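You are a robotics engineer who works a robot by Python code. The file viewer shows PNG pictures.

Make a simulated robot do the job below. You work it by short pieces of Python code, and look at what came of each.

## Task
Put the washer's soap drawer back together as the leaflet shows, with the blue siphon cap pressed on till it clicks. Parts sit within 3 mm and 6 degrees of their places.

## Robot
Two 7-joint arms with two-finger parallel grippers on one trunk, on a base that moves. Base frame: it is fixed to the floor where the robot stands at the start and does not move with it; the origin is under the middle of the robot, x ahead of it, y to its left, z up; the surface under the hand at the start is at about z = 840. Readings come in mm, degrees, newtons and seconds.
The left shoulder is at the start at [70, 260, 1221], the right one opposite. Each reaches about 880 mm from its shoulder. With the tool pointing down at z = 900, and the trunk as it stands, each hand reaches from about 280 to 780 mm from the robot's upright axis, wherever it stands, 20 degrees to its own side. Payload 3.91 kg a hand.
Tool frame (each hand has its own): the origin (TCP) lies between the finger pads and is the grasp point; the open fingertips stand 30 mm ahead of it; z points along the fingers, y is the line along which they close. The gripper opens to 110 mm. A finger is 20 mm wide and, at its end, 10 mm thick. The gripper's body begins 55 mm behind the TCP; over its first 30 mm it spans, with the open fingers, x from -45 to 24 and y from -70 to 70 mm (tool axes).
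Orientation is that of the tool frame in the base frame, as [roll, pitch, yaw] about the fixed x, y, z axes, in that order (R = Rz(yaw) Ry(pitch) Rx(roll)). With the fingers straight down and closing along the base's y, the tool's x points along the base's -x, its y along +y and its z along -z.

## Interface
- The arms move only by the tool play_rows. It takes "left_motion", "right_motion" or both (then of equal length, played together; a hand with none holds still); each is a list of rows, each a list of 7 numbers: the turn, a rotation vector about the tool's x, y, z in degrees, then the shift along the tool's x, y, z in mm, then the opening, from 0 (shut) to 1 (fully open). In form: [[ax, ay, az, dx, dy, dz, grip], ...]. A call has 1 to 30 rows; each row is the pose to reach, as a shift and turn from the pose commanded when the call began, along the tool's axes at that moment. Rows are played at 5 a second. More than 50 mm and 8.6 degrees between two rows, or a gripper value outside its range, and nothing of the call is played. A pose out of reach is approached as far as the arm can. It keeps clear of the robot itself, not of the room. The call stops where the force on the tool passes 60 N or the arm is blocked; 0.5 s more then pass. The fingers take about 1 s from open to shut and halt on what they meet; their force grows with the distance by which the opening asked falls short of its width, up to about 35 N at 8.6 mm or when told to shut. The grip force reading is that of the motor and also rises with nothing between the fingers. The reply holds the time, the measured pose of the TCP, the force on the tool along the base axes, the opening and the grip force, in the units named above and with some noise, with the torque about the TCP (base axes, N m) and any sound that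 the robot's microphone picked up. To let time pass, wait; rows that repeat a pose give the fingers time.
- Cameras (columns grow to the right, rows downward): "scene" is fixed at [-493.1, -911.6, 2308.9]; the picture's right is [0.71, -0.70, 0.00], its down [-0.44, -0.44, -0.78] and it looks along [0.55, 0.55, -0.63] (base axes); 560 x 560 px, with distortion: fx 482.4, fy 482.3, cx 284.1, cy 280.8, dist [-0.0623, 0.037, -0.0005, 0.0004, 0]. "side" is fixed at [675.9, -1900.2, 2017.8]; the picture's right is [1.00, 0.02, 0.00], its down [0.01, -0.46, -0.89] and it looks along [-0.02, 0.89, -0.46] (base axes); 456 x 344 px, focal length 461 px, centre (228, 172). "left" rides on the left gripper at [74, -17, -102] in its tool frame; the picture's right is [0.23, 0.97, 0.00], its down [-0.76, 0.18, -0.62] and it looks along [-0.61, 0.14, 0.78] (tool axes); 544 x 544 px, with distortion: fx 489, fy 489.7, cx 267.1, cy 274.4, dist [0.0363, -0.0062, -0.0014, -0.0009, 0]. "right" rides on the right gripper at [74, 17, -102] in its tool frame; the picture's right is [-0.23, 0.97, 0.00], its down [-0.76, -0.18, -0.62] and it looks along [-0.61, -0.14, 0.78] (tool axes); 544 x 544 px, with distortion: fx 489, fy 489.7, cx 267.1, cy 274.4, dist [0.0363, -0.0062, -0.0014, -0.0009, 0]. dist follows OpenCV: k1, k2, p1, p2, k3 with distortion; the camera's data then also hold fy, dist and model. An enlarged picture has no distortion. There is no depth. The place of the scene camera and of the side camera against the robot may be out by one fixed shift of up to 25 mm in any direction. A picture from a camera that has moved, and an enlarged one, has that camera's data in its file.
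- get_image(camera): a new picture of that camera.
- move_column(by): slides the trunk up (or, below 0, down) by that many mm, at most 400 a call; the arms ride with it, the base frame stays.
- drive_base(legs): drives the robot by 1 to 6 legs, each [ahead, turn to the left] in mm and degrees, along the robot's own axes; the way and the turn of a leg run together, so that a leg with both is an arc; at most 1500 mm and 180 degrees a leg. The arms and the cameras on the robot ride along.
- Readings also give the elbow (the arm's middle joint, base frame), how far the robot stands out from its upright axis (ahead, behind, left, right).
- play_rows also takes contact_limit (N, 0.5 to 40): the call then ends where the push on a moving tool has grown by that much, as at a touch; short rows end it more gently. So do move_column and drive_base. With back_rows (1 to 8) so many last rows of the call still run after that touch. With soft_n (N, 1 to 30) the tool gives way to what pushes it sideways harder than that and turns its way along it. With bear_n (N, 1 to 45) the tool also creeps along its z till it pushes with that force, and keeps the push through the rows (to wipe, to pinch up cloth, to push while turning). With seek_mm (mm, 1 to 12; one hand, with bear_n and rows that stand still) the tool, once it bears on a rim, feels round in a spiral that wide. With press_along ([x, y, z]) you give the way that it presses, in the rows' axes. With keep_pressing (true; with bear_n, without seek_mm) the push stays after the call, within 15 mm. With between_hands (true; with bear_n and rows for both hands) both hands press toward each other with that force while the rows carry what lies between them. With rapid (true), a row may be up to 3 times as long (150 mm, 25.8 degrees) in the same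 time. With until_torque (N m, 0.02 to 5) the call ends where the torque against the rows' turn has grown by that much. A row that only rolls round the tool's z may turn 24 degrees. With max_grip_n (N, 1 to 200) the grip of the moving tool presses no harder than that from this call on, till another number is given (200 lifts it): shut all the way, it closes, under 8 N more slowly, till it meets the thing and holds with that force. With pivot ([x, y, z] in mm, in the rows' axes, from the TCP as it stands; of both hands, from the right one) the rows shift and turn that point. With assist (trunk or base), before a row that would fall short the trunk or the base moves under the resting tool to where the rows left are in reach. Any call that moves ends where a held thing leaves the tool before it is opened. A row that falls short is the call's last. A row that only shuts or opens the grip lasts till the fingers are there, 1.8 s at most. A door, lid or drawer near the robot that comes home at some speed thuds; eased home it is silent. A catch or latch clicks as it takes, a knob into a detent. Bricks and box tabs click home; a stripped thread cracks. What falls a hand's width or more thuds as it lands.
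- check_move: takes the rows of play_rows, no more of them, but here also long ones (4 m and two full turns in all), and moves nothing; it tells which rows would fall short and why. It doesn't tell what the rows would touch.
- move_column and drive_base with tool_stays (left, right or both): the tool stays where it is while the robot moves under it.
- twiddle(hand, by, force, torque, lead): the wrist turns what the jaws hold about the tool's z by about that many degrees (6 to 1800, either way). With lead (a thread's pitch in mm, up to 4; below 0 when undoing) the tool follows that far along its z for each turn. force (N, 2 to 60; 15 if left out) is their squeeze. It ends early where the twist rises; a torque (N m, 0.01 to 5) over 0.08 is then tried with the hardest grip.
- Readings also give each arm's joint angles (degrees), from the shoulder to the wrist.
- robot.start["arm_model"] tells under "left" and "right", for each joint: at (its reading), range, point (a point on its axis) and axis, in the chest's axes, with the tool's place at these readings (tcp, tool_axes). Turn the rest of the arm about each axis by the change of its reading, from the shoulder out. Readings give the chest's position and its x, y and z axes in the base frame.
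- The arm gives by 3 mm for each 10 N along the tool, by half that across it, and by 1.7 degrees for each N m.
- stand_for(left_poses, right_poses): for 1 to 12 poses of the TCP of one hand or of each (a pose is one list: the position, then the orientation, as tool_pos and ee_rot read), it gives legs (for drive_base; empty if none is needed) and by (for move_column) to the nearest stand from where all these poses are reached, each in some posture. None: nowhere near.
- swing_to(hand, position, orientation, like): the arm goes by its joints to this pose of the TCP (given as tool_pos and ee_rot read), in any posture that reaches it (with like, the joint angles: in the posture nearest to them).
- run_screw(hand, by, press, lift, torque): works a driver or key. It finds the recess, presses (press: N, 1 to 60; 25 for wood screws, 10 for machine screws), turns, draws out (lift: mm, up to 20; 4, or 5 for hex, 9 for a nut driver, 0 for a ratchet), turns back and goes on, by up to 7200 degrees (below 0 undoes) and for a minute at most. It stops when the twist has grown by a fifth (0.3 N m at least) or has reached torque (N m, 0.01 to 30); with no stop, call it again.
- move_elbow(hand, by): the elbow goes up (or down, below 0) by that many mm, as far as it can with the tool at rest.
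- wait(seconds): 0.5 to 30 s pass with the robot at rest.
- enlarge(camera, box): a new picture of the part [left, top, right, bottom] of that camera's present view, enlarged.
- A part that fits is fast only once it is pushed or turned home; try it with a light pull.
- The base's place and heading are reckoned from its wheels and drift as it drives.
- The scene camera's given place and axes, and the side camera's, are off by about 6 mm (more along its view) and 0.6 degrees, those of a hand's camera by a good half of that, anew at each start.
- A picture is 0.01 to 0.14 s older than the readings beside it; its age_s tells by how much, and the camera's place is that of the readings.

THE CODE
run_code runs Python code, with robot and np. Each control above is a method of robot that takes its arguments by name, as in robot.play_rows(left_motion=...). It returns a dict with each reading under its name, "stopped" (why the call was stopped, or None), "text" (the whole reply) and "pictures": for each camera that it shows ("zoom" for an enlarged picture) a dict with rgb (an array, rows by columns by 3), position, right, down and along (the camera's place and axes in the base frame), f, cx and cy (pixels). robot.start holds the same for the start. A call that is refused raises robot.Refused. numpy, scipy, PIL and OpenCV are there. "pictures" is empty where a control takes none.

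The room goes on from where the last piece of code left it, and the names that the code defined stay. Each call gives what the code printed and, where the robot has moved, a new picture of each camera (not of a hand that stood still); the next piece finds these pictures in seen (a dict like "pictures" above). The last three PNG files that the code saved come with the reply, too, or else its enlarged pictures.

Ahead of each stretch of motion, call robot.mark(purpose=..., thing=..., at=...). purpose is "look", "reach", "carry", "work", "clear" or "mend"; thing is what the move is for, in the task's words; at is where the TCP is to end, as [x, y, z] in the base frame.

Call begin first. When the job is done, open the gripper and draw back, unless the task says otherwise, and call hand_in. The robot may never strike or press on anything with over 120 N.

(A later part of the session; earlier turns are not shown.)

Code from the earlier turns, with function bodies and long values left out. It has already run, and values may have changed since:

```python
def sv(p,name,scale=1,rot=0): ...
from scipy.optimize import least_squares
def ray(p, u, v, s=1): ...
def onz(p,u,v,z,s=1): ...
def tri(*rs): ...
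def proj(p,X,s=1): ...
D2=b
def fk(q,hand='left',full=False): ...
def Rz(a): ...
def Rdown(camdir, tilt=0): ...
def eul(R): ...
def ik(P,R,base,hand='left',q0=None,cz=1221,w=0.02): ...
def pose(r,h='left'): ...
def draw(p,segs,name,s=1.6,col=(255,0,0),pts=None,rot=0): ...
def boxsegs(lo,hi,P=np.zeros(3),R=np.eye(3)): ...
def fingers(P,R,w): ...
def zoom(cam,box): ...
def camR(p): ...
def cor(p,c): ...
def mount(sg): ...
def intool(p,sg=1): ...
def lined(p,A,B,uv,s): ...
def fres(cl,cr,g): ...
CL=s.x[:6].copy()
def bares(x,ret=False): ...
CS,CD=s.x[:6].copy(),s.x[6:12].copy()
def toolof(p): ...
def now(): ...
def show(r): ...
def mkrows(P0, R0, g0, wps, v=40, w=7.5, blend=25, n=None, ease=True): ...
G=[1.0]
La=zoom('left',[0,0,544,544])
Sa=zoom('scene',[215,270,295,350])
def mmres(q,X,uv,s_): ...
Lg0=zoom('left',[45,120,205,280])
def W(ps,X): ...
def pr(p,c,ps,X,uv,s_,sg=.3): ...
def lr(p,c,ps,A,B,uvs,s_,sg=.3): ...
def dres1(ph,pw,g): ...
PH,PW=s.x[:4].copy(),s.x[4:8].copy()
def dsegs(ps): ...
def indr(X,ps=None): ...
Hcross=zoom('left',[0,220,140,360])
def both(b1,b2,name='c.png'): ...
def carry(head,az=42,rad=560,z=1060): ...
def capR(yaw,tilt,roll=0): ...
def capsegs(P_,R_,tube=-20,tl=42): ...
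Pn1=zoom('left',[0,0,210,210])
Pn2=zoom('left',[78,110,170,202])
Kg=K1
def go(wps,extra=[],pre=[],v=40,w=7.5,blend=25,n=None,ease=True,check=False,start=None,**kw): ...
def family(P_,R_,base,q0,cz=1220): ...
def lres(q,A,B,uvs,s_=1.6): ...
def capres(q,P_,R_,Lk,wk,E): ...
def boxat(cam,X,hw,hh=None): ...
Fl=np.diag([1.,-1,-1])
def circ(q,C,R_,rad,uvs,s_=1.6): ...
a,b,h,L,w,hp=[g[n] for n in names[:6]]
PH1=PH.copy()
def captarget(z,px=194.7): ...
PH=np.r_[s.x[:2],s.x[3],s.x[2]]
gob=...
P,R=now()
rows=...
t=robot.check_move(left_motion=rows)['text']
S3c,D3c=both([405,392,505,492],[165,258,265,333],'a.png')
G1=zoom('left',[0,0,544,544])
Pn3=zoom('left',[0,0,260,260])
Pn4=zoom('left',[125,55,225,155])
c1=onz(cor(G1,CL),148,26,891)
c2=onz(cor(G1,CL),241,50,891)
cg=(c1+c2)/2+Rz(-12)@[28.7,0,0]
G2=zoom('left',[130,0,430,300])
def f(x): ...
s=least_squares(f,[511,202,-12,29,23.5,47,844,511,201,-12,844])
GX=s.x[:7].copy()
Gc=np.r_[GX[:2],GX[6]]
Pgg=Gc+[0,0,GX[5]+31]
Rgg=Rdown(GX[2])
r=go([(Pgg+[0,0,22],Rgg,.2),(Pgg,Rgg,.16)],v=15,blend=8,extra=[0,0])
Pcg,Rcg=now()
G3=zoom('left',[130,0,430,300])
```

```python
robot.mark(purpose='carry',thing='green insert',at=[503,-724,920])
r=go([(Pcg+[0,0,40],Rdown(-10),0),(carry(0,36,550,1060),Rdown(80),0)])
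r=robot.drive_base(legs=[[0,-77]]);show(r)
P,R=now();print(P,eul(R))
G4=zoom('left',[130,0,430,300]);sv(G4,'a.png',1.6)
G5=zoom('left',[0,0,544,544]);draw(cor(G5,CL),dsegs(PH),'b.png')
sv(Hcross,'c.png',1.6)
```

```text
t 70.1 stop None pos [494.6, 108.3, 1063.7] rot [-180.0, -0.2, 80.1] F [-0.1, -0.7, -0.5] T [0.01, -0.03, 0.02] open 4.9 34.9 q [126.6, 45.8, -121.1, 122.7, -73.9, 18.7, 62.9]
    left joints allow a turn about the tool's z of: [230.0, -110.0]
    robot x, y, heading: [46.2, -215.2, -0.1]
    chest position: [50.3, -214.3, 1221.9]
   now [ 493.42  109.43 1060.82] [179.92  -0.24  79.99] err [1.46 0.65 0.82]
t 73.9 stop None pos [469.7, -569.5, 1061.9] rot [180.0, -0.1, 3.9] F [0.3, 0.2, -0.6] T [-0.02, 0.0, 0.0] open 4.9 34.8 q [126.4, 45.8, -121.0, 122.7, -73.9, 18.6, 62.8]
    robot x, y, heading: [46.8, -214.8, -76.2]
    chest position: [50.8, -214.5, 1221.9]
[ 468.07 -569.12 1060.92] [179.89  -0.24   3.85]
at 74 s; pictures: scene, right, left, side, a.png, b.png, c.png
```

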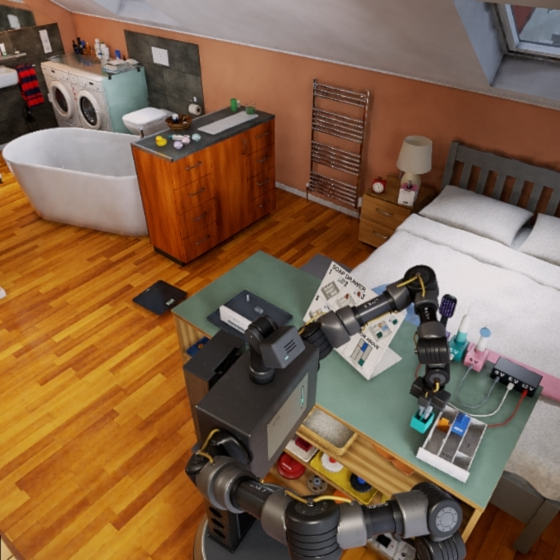

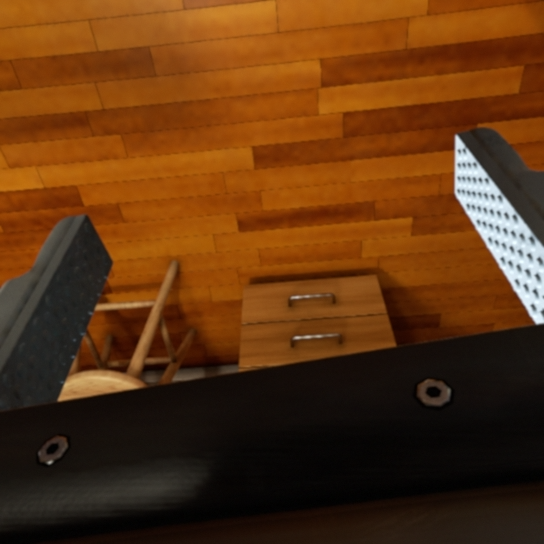

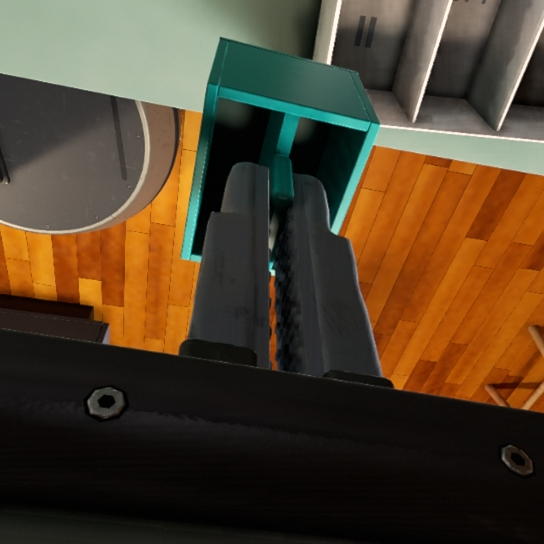

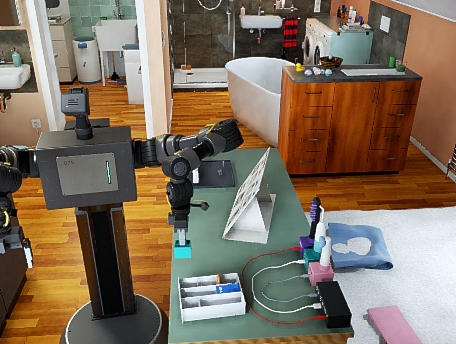

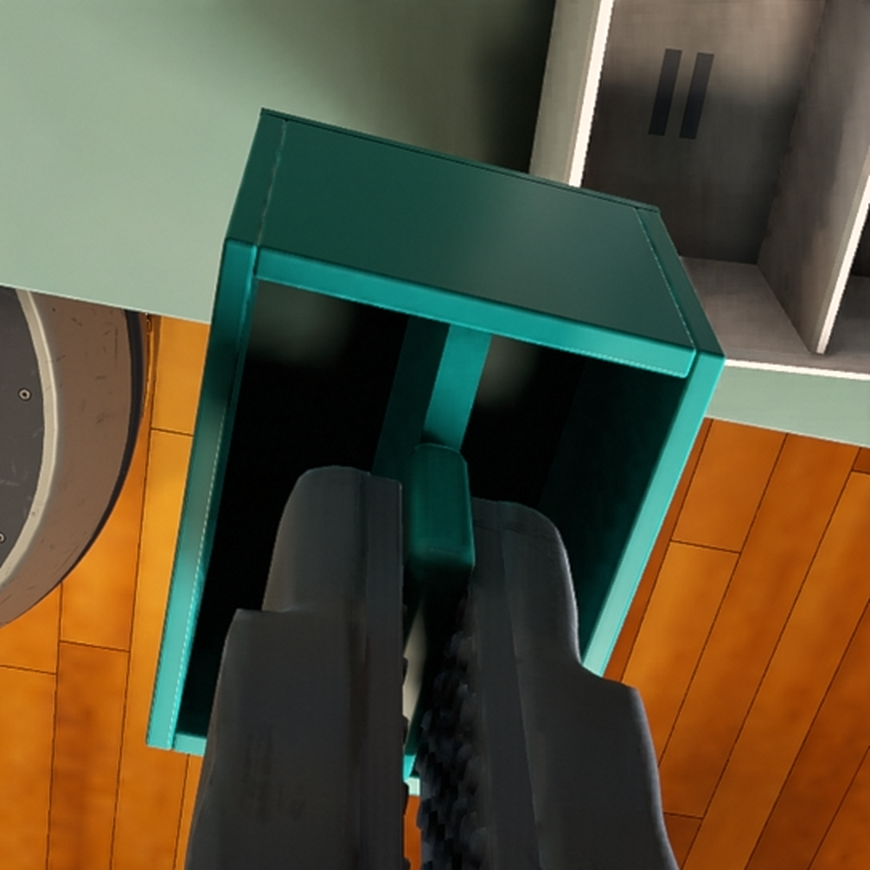

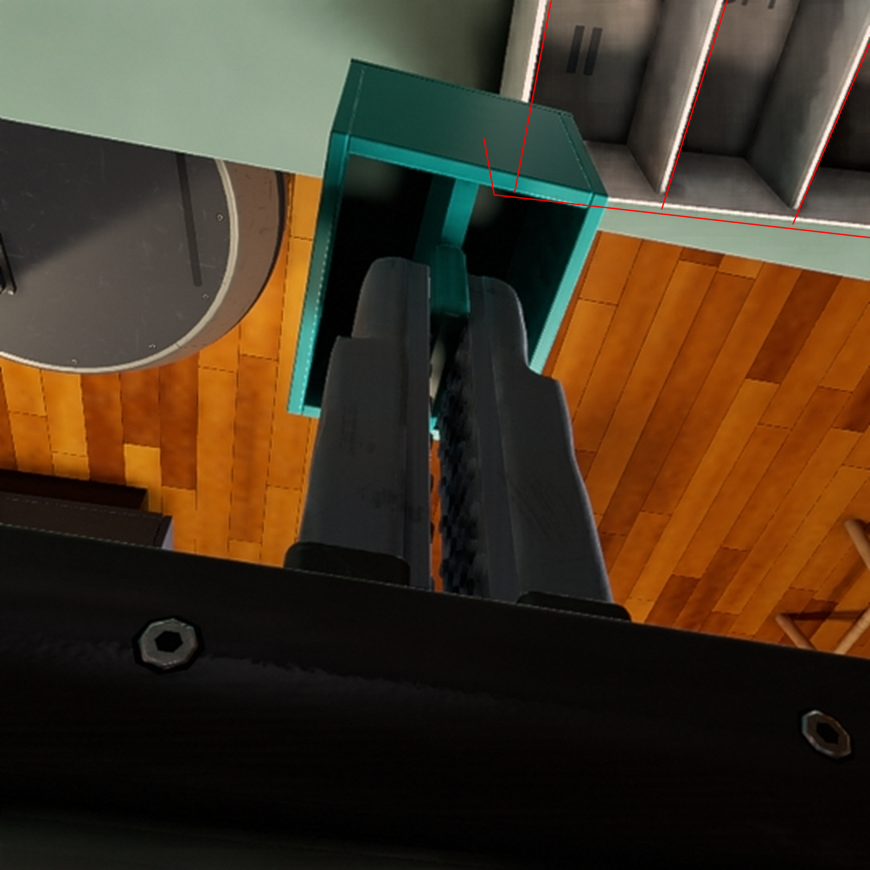

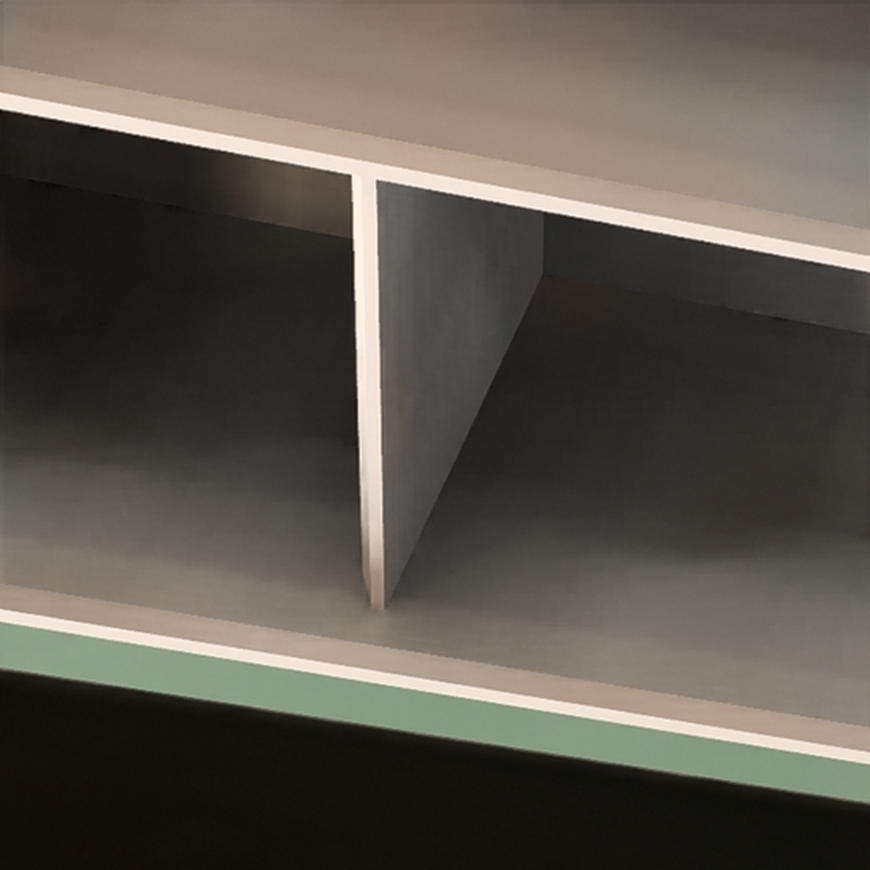

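```python
def onpl(q,uv,X0,n,s_=1.6):
    o,d=ray(q,*uv,s_);return o+d*((X0-o)@n)/(d@n)
q=cor(Hcross,CL);ny=Rz(PH1[3])@[0,1,0]
cw=indr(onpl(q,(378,608),W(PH1,(0,-b+.7,0)),ny),PH1);print('cross top',cw,'rear foot',indr(onpl(q,(543,276),W(PH1,(0,-b+.7,0)),ny),PH1))
def f(x):
    q=cor(intool(G4),CL);Rr=Fl@capR(*x[3:6]);T=lambda *c:x[:3]+Rr@(np.array(c)*GX[3:6]);o=[]
    for c,uv in [((1,1,0),(262,107)),((1,-1,0),(658,208)),((1,1,1),(224,238)),((1,-1,1),(727,356)),((-1,1,1),(145,745))]: o+=mmres(q,T(*c),uv,1.6)
    o+=lres(q,T(1,-1,1),T(-1,-1,1),[(603,675)])+lres(q,T(-1,1,1),T(-1,-1,1),[(413,795)])
    return o
s=least_squares(f,[0,0,77,0,0,0]);print(s.x,s.fun);GP=s.x[:3].copy();GR=Fl@capR(*s.x[3:6])
def f(x):
    ph=np.r_[x[:2],840,x[2]]
    return lr(G4,CL,ph,(0,b,h),(L,b,h),[(606,0),(574,184)],1.6)+lr(G4,CL,ph,(0,a,h),(L,a,h),[(868,192),(820,351)],1.6)+lr(G4,CL,ph,(0,w,hp),(0,-w,hp),[(730,362),(869,376)],1.6)+lr(G5,CL,ph,(0,w,hp),(0,-w,hp),[(869,225)],1.6)+lr(G5,CL,ph,(0,-a,h),(L,-a,h),[(869,35),(797,206)],1.6,.5)
s=least_squares(f,[PH[0],PH[1],PH[3]]);print(s.x,s.fun);PH=np.r_[s.x[:2],840,s.x[2]]
XC=cw[0]/2;YC=-(a+b)/2
Rt=Rz(PH[3])@GR.T;Pt=W(PH,(XC,YC,68))-Rt@GP;print(Pt,eul(Rt))
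assert 29<XC<33.5
r=go([(Pt+[0,0,28],Rt,0),(Pt,Rt,0)],blend=15)
P,R=now();print('bottom in drawer',indr(P+R@GP))
G6=zoom('left',[130,0,430,300]);sv(G6,'a.png',1.6)
G7=zoom('left',[0,0,544,544]);draw(cor(G7,CL),dsegs(PH),'b.png')
SG,DG=both(boxat('scene',P+[0,0,-80],24),boxat('side',P+[0,0,-80],24,18))
```

```text
cross top [ 62.97 -75.18  50.29] rear foot [ 63.54 -75.18   5.23]
[-0.38  0.   77.35  0.03  0.09 -0.03] [ 0.16  0.05 -0.08 -0.16  0.05 -0.08 -0.02  0.05  0.    0.11  0.1   0.06]
[ 466.12 -677.91   11.24] [ 0.5   0.66 -0.2   0.4  -0.13 -0.08  0.21 -1.84 -0.69]
[ 507.22 -720.62  985.35] [-179.97    0.09   11.21]
t 75.8 stop None pos [508.1, -721.6, 986.2] rot [-179.8, -0.1, 11.4] F [0.6, -0.1, -0.9] T [-0.02, 0.0, 0.04] open 4.9 35.1 q [110.0, 30.2, -125.7, 80.8, -67.8, 21.0, 46.8]
    left joints allow a turn about the tool's z of: [220.0, -130.0]
    robot x, y, heading: [46.8, -214.8, -76.2]
    chest position: [50.2, -214.7, 1221.5]
   now [ 506.71 -719.94  985.15] [-179.68   -0.04   11.35] err [-0.51  0.68 -0.2 ]
bottom in drawer [ 31.29 -48.71  67.8 ]
at 76 s; pictures: scene, left, side, a.png, b.png, c.png
```

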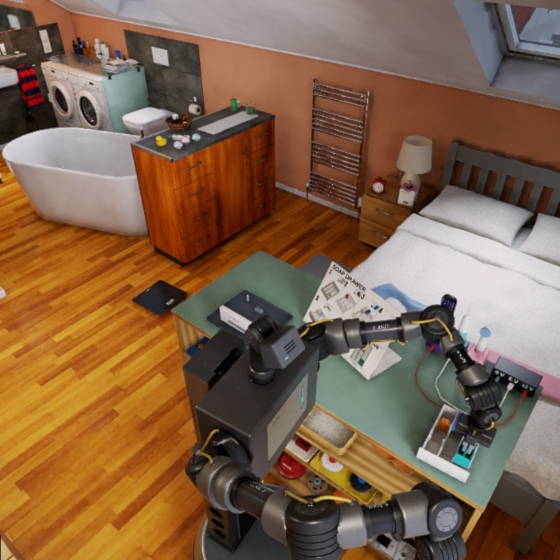

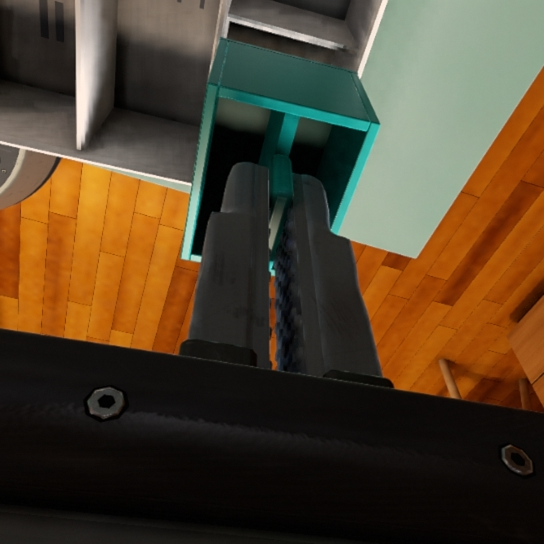

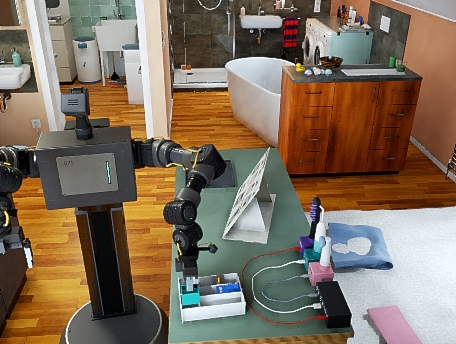

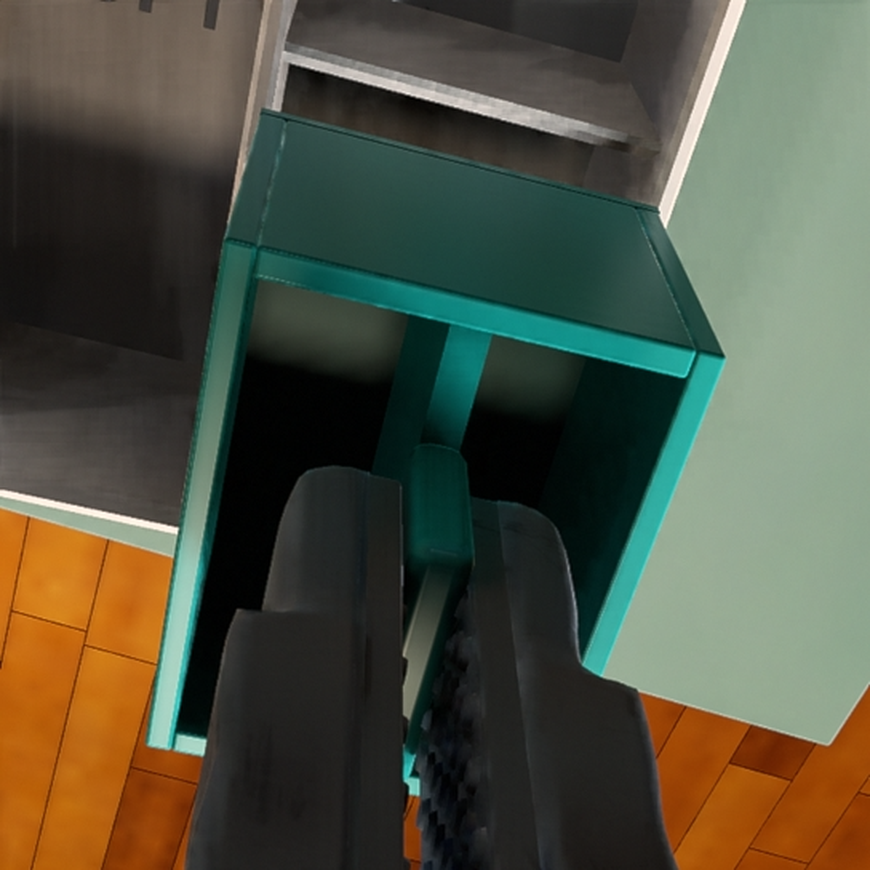

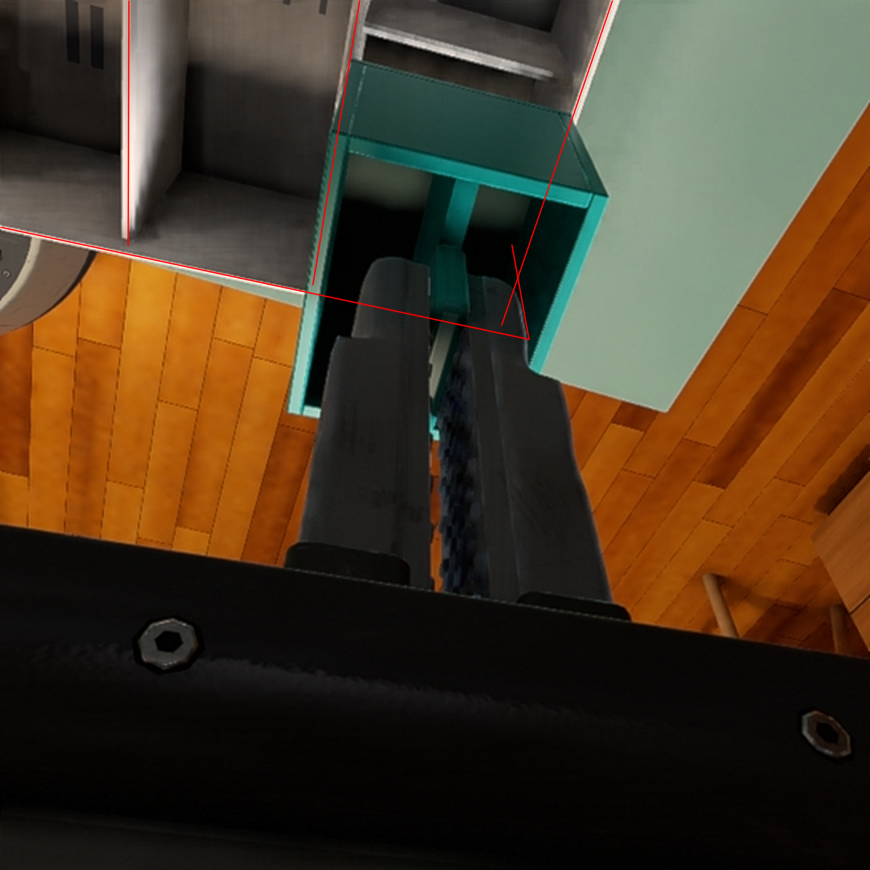

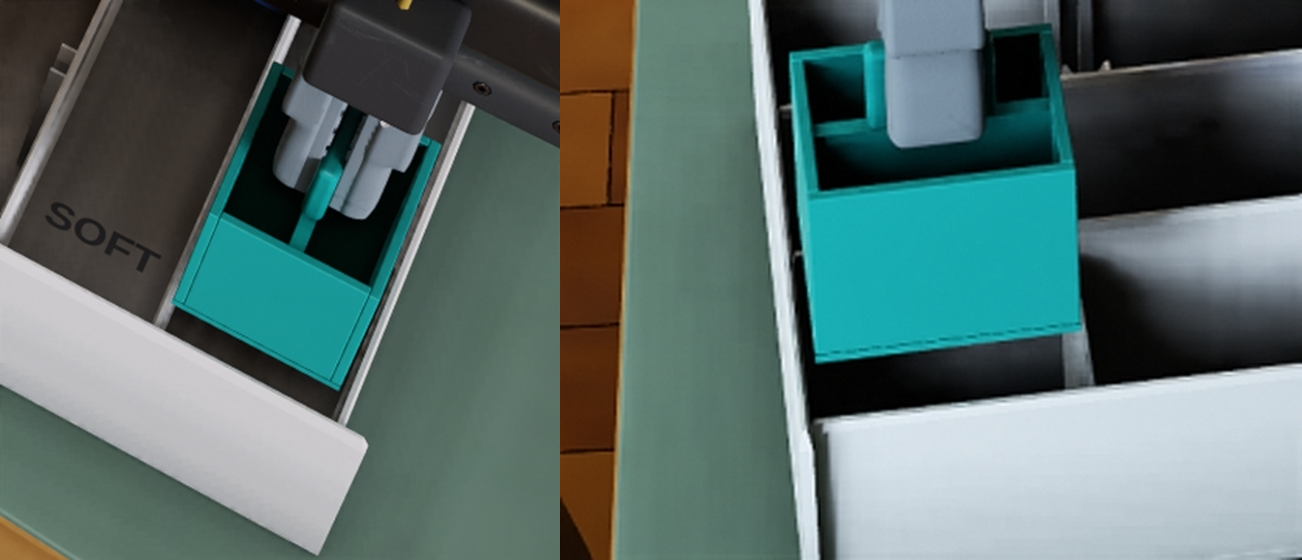

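```python
G8=zoom('left',[205,0,395,190])
def f(x):
    ph=np.r_[x[:2],x[3],x[2]]
    return lr(G6,CL,ph,(0,-b,h),(L,-b,h),[(737,0),(668,222)],1.6)+lr(G6,CL,ph,(0,-a,h),(L,-a,h),[(279,0),(265,105)],1.6,.5)+lr(G6,CL,ph,(0,w,hp),(0,-w,hp),[(0,493),(178,529)],1.6)+lr(G7,CL,ph,(0,w,hp),(0,-w,hp),[(0,228)],1.6)+lr(G7,CL,ph,(0,a,h),(L,a,h),[(126,0),(125,235)],1.6,.5)+lr(G6,CL,ph,(62.7,0,50.3),(62.7,-b,50.3),[(287,57),(600,133)],1.6,.5)+[(x[3]-840)/1]
s=least_squares(f,[PH[0],PH[1],PH[3],840]);print(s.x,s.fun);PH=np.r_[s.x[:2],s.x[3],s.x[2]]
print('bottom in drawer',indr(P+R@GP),eul(R@GR))
draw(cor(G8,CL),dsegs(PH)+[(W(PH,(62.7,-a,50.3)),W(PH,(62.7,-b,50.3)))],'a.png')
# fixed cameras
def fitw(Sp,Dp,uvS,uvD):
    Xs=[(L,b,h),(L,-b,h),(0,w,hp),(0,-w,hp),(-1,-w,0)]
    def f(x):
        o=[]
        for X,u1,u2 in zip(Xs,uvS,uvD): o+=pr(Sp,CS,x,X,u1,1,.8)+pr(Dp,CD,x,X,(u2[0]-560,u2[1]),742/456,.8)
        return o
    s=least_squares(f,PW);return s.x
PW=fitw(S3c,D3c,[(217,71),(453,184),(83,306),(359,448),(336,505)],[(1092,113),(1155,329),(660,144),(689,390),(690,484)]);print(PW)
Xr=indr(P+R@GP)
gs=boxsegs((-GX[3],-GX[4],0),(GX[3],GX[4],GX[5]),W(PW,Xr),Rz(PW[3]))+dsegs(PW)+[(W(PW,(62.7,-a,50.3)),W(PW,(62.7,-b,50.3)))]
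draw(cor(SG,CS),gs,'b.png');draw(cor(DG,CD),gs,'c.png',2)
```

```text
[ 466.71 -678.22   11.21  841.56] [ 0.96 -1.97  0.19 -0.62 -0.19  0.65 -0.01  0.94  1.22 -1.    0.34  1.56]
bottom in drawer [ 30.8  -48.27  66.25] [ 0.28 -0.13 11.39]
[ 466.89 -678.18  839.7    11.07]
at 76 s; pictures: a.png, b.png, c.png
```

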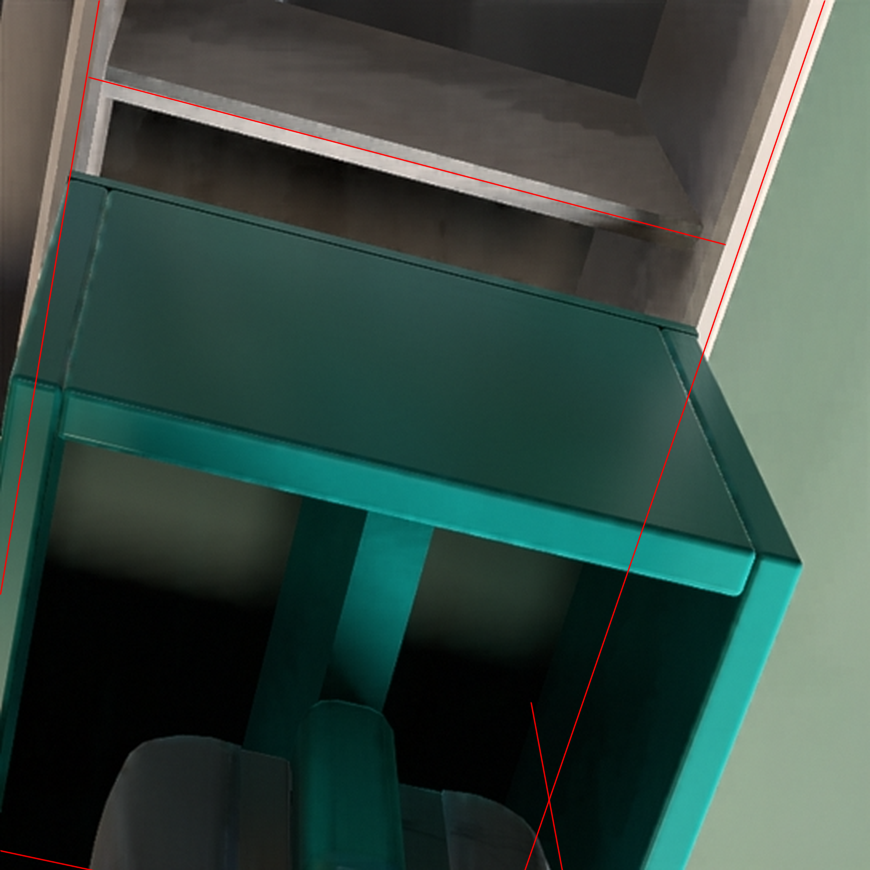

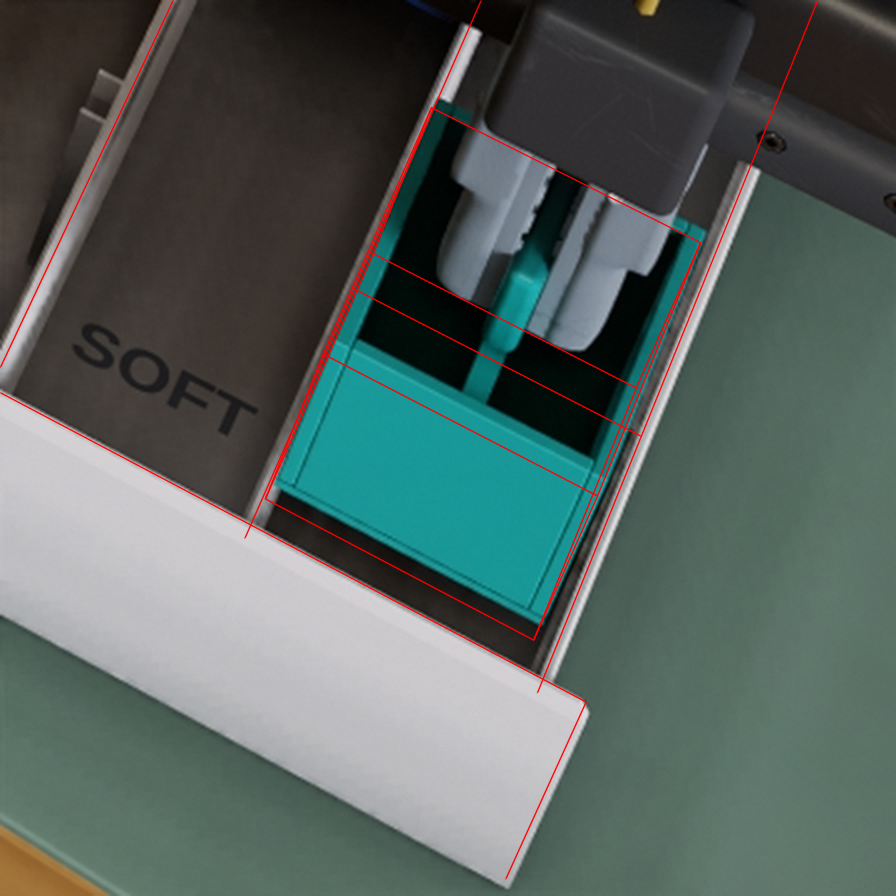

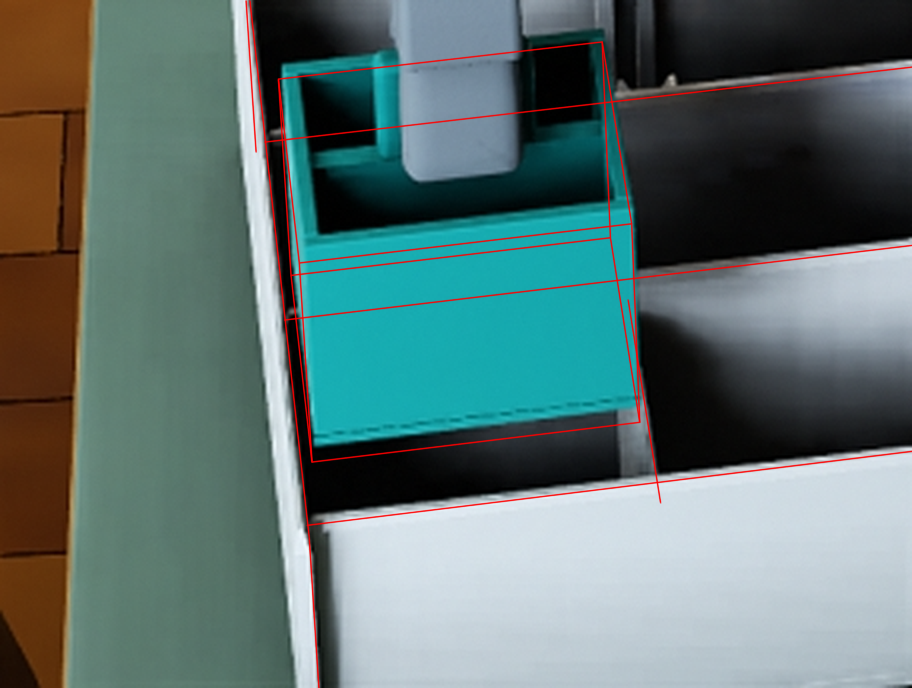

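```python
P,R=now();d=Rz(PH[3])@[-0.1,-1.3,0]
r=go([(P+d+[0,0,-5],R,0),(P+d+[0,0,-68],R,0)],v=5,blend=.1,contact_limit=5)
P2,R2=now();print('bottom in drawer',indr(P2+R2@GP),P2-P)
G9=zoom('left',[130,0,430,300]);sv(G9,'a.png',1.6)
_=both(boxat('scene',P+[0,0,-80],24),boxat('side',P+[0,0,-80],24,18))
```

```text
t 79.5 stop stopped in row 16 (left hand): the force on the tool changed by as much as was asked; the commanded pose now lies on the row's line, as far along as the tool got pos [508.6, -723.0, 923.1] rot [-179.8, 0.0, 11.4] F [0.2, 1.0, 1.5] T [-0.06, 0.01, 0.03] open 4.9 35.2 q [102.3, 30.2, -124.2, 78.1, -64.7, 16.1, 45.8]
    left joints allow a turn about the tool's z of: [220.0, -130.0]
    robot x, y, heading: [46.8, -214.8, -76.2]
    chest position: [49.1, -215.2, 1219.5]
    stopped in row 16 (left hand): the force on the tool changed by as much as was asked; the commanded pose now lies on the row's line, as far along as the tool got
   now [ 505.61 -721.53  920.91] [-179.83   -0.03   11.29] err [-1.25 -0.3   3.76]
bottom in drawer [ 29.4  -49.83   2.  ] [ -1.1   -1.6  -64.24]
at 80 s; pictures: scene, left, side, a.png, c.png
```

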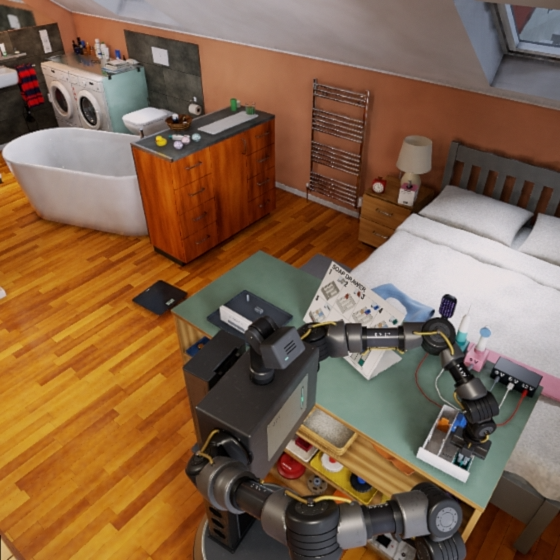

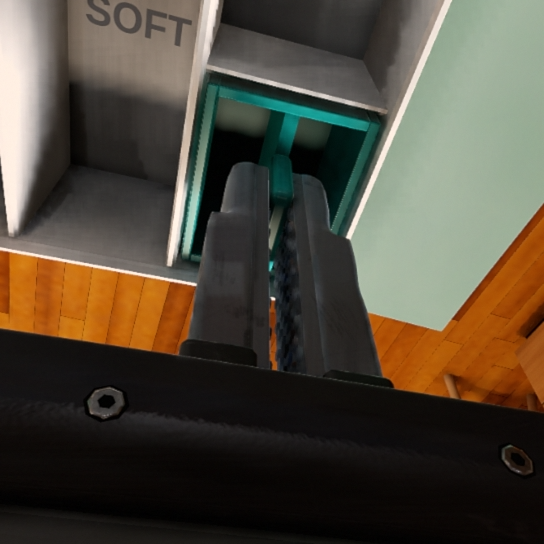

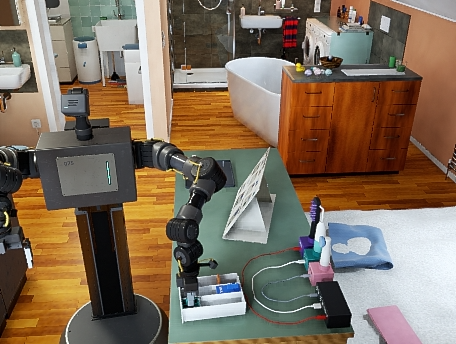

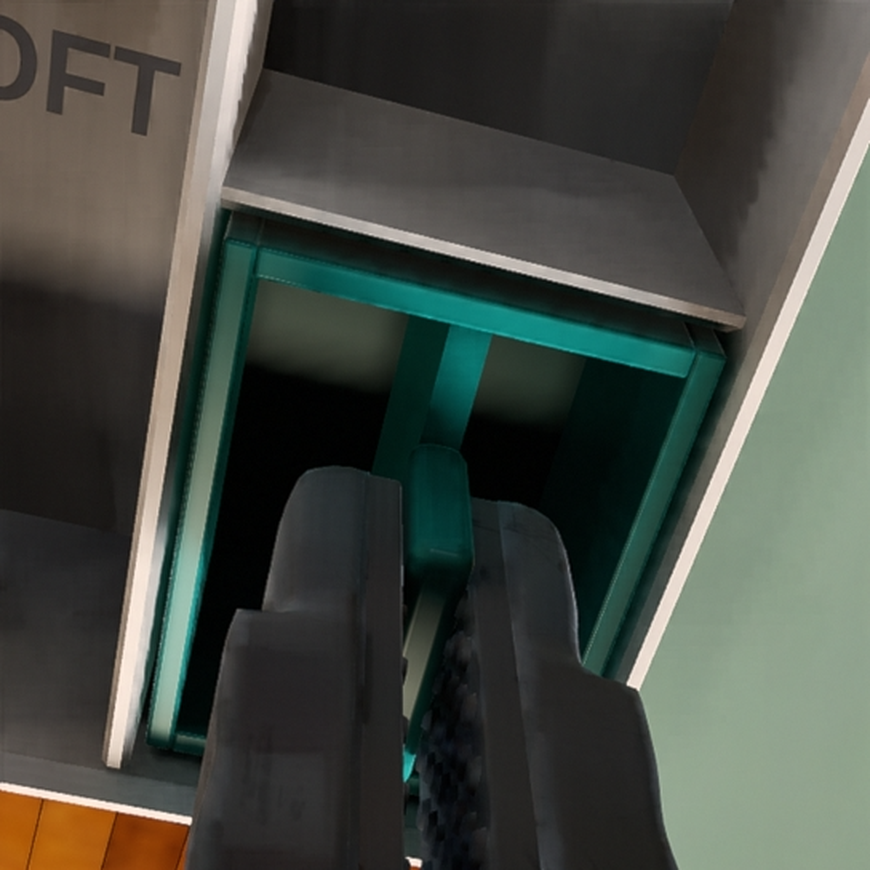

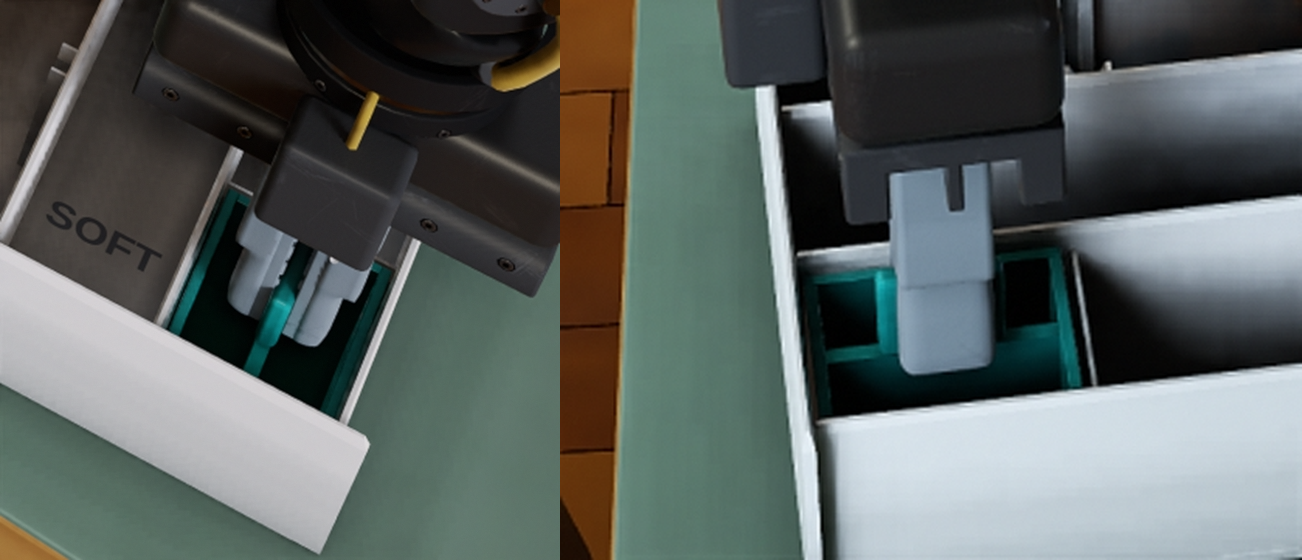

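```python
P,R=now()
Pc_=carry(-76.2,38,600,1060)
robot.mark(purpose='clear',thing='green insert',at=[float(v) for v in Pc_.round()])
r=go([(P+[0,0,45],R,.17),(Pc_,Rdown(5),.42)],pre=[.15])
S3d,D3d=both([405,392,505,492],[165,258,265,333],'a.png')
robot.mark(purpose='reach',thing='front panel',at=[417,310,938])
r=robot.drive_base(legs=[[0,90]]);show(r)
N1=zoom('left',[0,0,544,544])
pn=['T','Wp','Hp','zl','yc','yl','xb','zc'];p0=[16,93,74,62,87,78,8,59]
def pres(x):
    T_,Wp,Hp,zl,yc,yl,xb,zc=x[12:];A,B_,C=x[:4],x[4:8],x[8:12];o=[]
    for X,uv in [((xb,-yc,zc),(671,521)),((0,-yc,zc),(525,559)),((xb,-yc,0),(799,373)),((0,-yc+2,zl),(495,518))]: o+=pr(Pn2,CL,A,X,uv,1.6,.2)
    o+=lr(Pn1,CL,A,(-T_+.3,0,Hp-1.5),(-T_+.3,-Wp,Hp-1.5),[(53,0),(362,793)],1.6)+lr(Pn2,CL,A,(0,-Wp+.2,Hp-1.5),(-T_,-Wp+.2,Hp-1.5),[(185,804),(467,727)],1.6)+lr(Pn1,CL,A,(0,0,zl),(0,-Wp,zl),[(302,0),(536,678)],1.6)
    for X,uv in [((xb,-yc,zc),(440,434)),((0,-yc,zc),(461,552)),((xb,-yc,0),(555,132)),((0,-yc,0),(572,240)),((xb,-yl,zc),(244,446)),((0,-yc+2,zl),(412,578))]: o+=pr(Pn4,CL,B_,X,uv,1.6,.2)
    o+=lr(Pn3,CL,B_,(-T_+.3,0,Hp-1),(-T_+.3,-Wp,Hp-1),[(0,581),(608,541)],1.6)+lr(Pn3,CL,B_,(-.3,0,1),(-.3,-Wp,1),[(50,319),(535,285)],1.6)+lr(Pn4,CL,B_,(-T_+1.3,-Wp+.2,0),(-T_+1.3,-Wp+.2,Hp),[(677,485),(588,840)],1.6)
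    o+=lr(Sa,CS,C,(-T_+.6,Wp-.6,0),(-T_+.6,Wp-.6,Hp),[(52,422),(62,522)],1.6,.6)+lr(Sa,CS,C,(-.3,0,Hp-1),(-.3,-Wp,Hp-1),[(92,396),(446,600)],1.6,.8)+lr(Sa,CS,C,(0,Wp-.6,Hp-.6),(-T_,Wp-.6,Hp-.6),[(58,410),(82,395)],1.6,.6)+pr(Sa,CS,C,(xb,-yc,0),(462,727),1.6,.7)+lr(Sa,CS,C,(0,-Wp+.6,.6),(-T_,-Wp+.6,.6),[(430,766),(453,751)],1.6,.6)+lr(Sa,CS,C,(-T_+.6,0,.6),(-T_+.6,-Wp,.6),[(416,766),(300,694)],1.6,.8)
    o+=lr(D2,CD,C,(0,Wp-1.2,Hp-.2),(-T_,Wp-1.2,Hp-.2),[(140,116)],2,.6)+pr(D2,CD,C,(xb,-yc,zc),(234,516),2,.7)+lr(D2,CD,C,(-T_,0,Hp-2),(-T_,-Wp,Hp-2),[(101,130),(111,480)],2,.6)
    return o+[(A[2]-844)/1,(B_[2]-844)/1,(C[2]-844.5)/1.5]
s=least_squares(pres,np.r_[[425,310,844,6]*3,p0]);print(s.x[:12]);pg=dict(zip(pn,s.x[12:]));print({k:round(float(v),2) for k,v in pg.items()},np.abs(s.fun).max());print(np.sqrt(np.diag(np.linalg.inv(s.jac.T@s.jac)))[12:])
PP=s.x[8:12].copy()
def psegs(P_,R_):
    T_,Wp,Hp,zl,yc,yl,xb,zc=[pg[k] for k in pn]
    return boxsegs((-T_,-Wp,0),(0,Wp,Hp),P_,R_)+boxsegs((0,yl,0),(xb,yc,zc),P_,R_)+boxsegs((0,-yc,0),(xb,-yl,zc),P_,R_)+boxsegs((0,-yc+2,zc),(xb,yc-2,zl),P_,R_)
draw(cor(Sa,CS),psegs(PP[:3],Rz(PP[3])),'b.png');draw(cor(N1,CL),psegs(PP[:3],Rz(PP[3])),'c.png')
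```

```text
t 82.2 stop None pos [521.8, -584.7, 1062.1] rot [179.9, 0.1, 4.8] F [0.2, -0.2, -0.4] T [0.0, 0.01, -0.03] open 46.8 0.0 q [127.8, 48.2, -126.3, 113.3, -74.3, 19.6, 51.0]
    left joints allow a turn about the tool's z of: [220.0, -120.0]
    robot x, y, heading: [46.8, -214.8, -76.2]
    chest position: [47.7, -214.3, 1221.8]
   now [ 520.26 -585.42 1059.17] [179.92   0.03   4.8 ] err [ 1.74  0.13 -0.83]
t 86.5 stop None pos [415.0, 262.8, 1062.2] rot [179.9, 0.0, 95.6] F [-0.2, -0.1, -0.1] T [0.02, 0.0, -0.05] open 46.8 0.1 q [127.7, 48.2, -126.2, 113.1, -74.3, 19.5, 50.9]
    robot x, y, heading: [47.0, -217.5, 14.8]
    chest position: [47.6, -214.6, 1221.8]
[438.84 308.02 844.1    5.76 436.45 310.05 843.84   5.94 437.52 307.68 844.25   6.24]
{'T': 19.68, 'Wp': 96.82, 'Hp': 73.97, 'zl': 63.8, 'yc': 91.28, 'yl': 79.42, 'xb': 7.39, 'zc': 60.07} 2.276065846728862
[0.29 0.39 0.69 0.56 0.41 0.48 0.13 0.4 ]
at 87 s; pictures: scene, right, left, side, a.png, b.png, c.png
```

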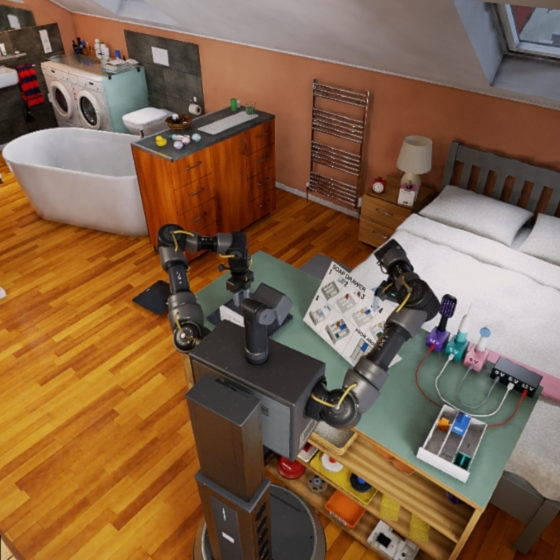

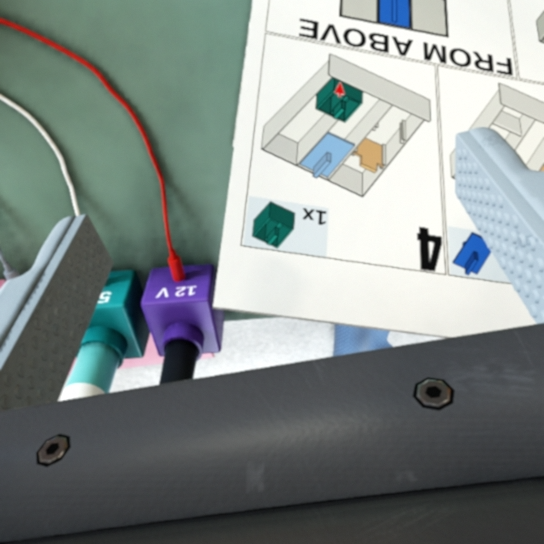

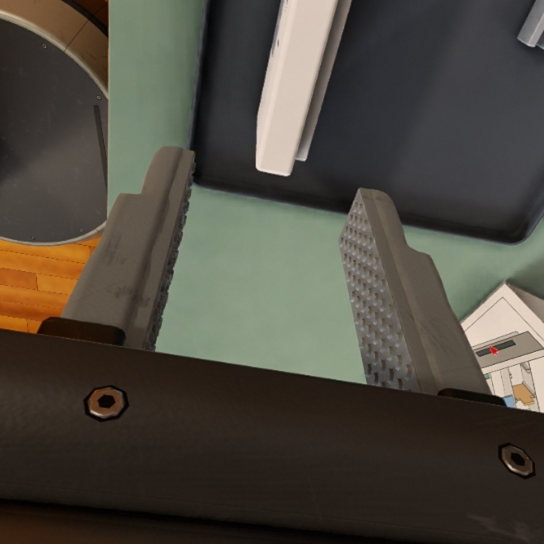

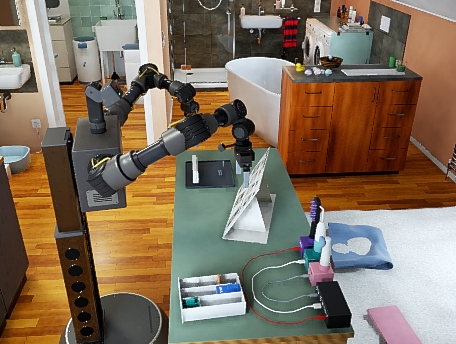

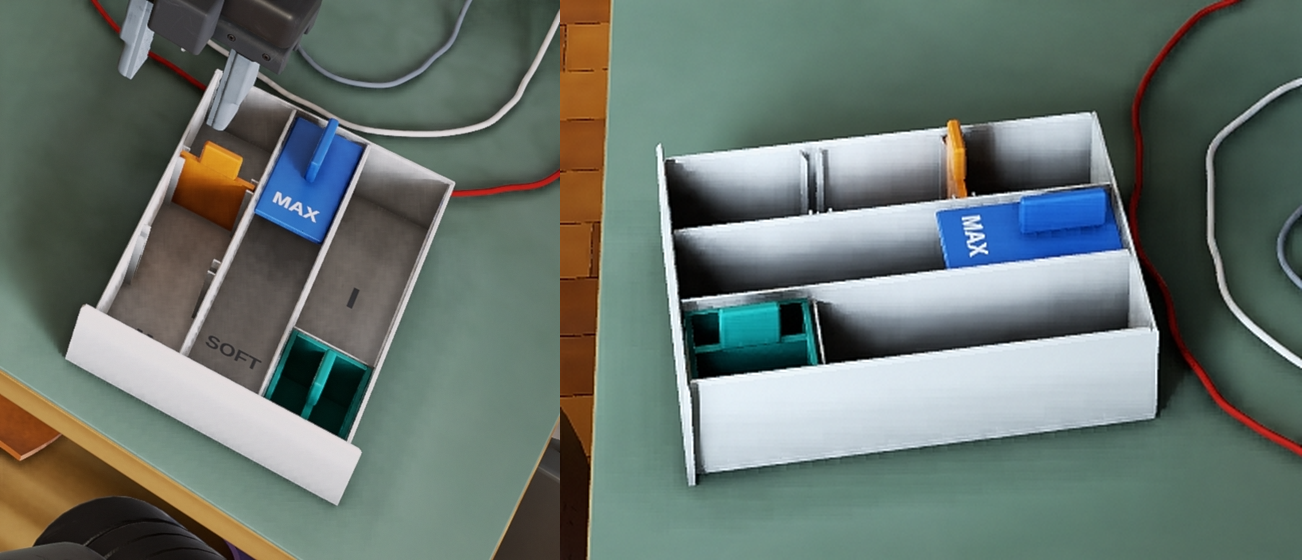

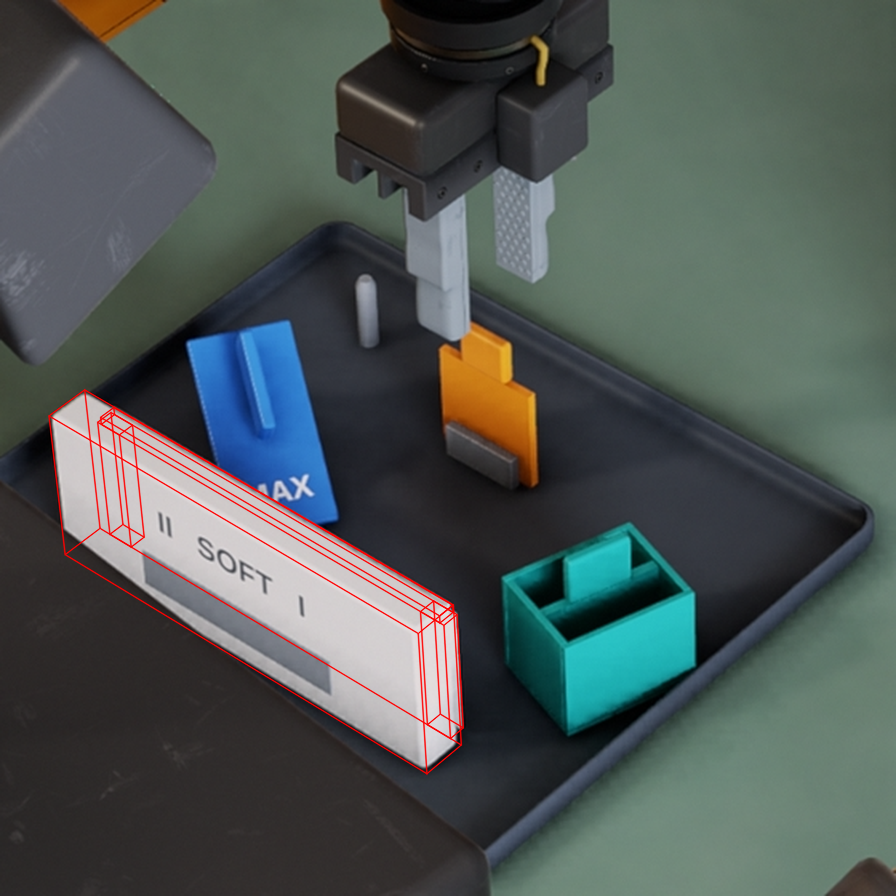

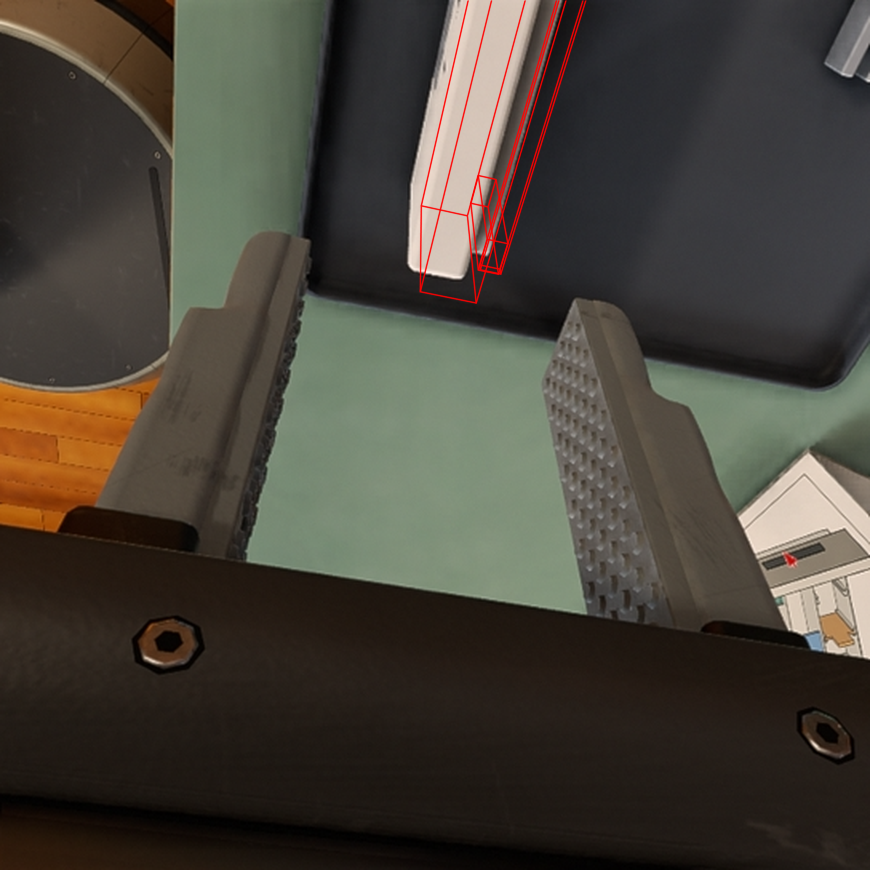

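```python
T_,Wp,Hp,zl,yc,yl,xb,zc=[pg[k] for k in pn]
e=onz(cor(N1,CL),437,276,844.2+Hp-1,1.6);print(e)
PP2=np.r_[(e+Rz(6.5)@[T_/2,Wp,0])[:2],844.2,6.5];print(PP2)
Pt=W(PP2,((xb-T_)/2,0,125))
r=go([(Pt,Rdown(96.5),.42)],v=30)
N2=zoom('left',[100,0,460,360]);sv(N2,'a.png',1.6);draw(cor(N2,CL),psegs(PP2[:3],Rz(PP2[3])),'b.png')
DN=zoom('side',[178,142,226,186]);sv(DN,'c.png',2)
```

```text
[432.31 216.08 917.17]
[431.12 313.39 844.2    6.5 ]
t 88.3 stop None pos [426.4, 312.7, 969.4] rot [-179.8, 0.1, 96.6] F [0.2, -0.1, -0.8] T [-0.01, 0.02, 0.01] open 46.8 0.0 q [115.6, 50.9, -129.5, 103.4, -67.9, 11.3, 41.2]
    left joints allow a turn about the tool's z of: [210.0, -130.0]
    robot x, y, heading: [47.0, -217.5, 14.7]
    chest position: [47.4, -214.2, 1221.8]
   now [424.6  312.58 967.26] [-179.81    0.17   96.49] err [-0.42 -0.11 -1.94]
at 88 s; pictures: scene, left, side, a.png, b.png, c.png
```

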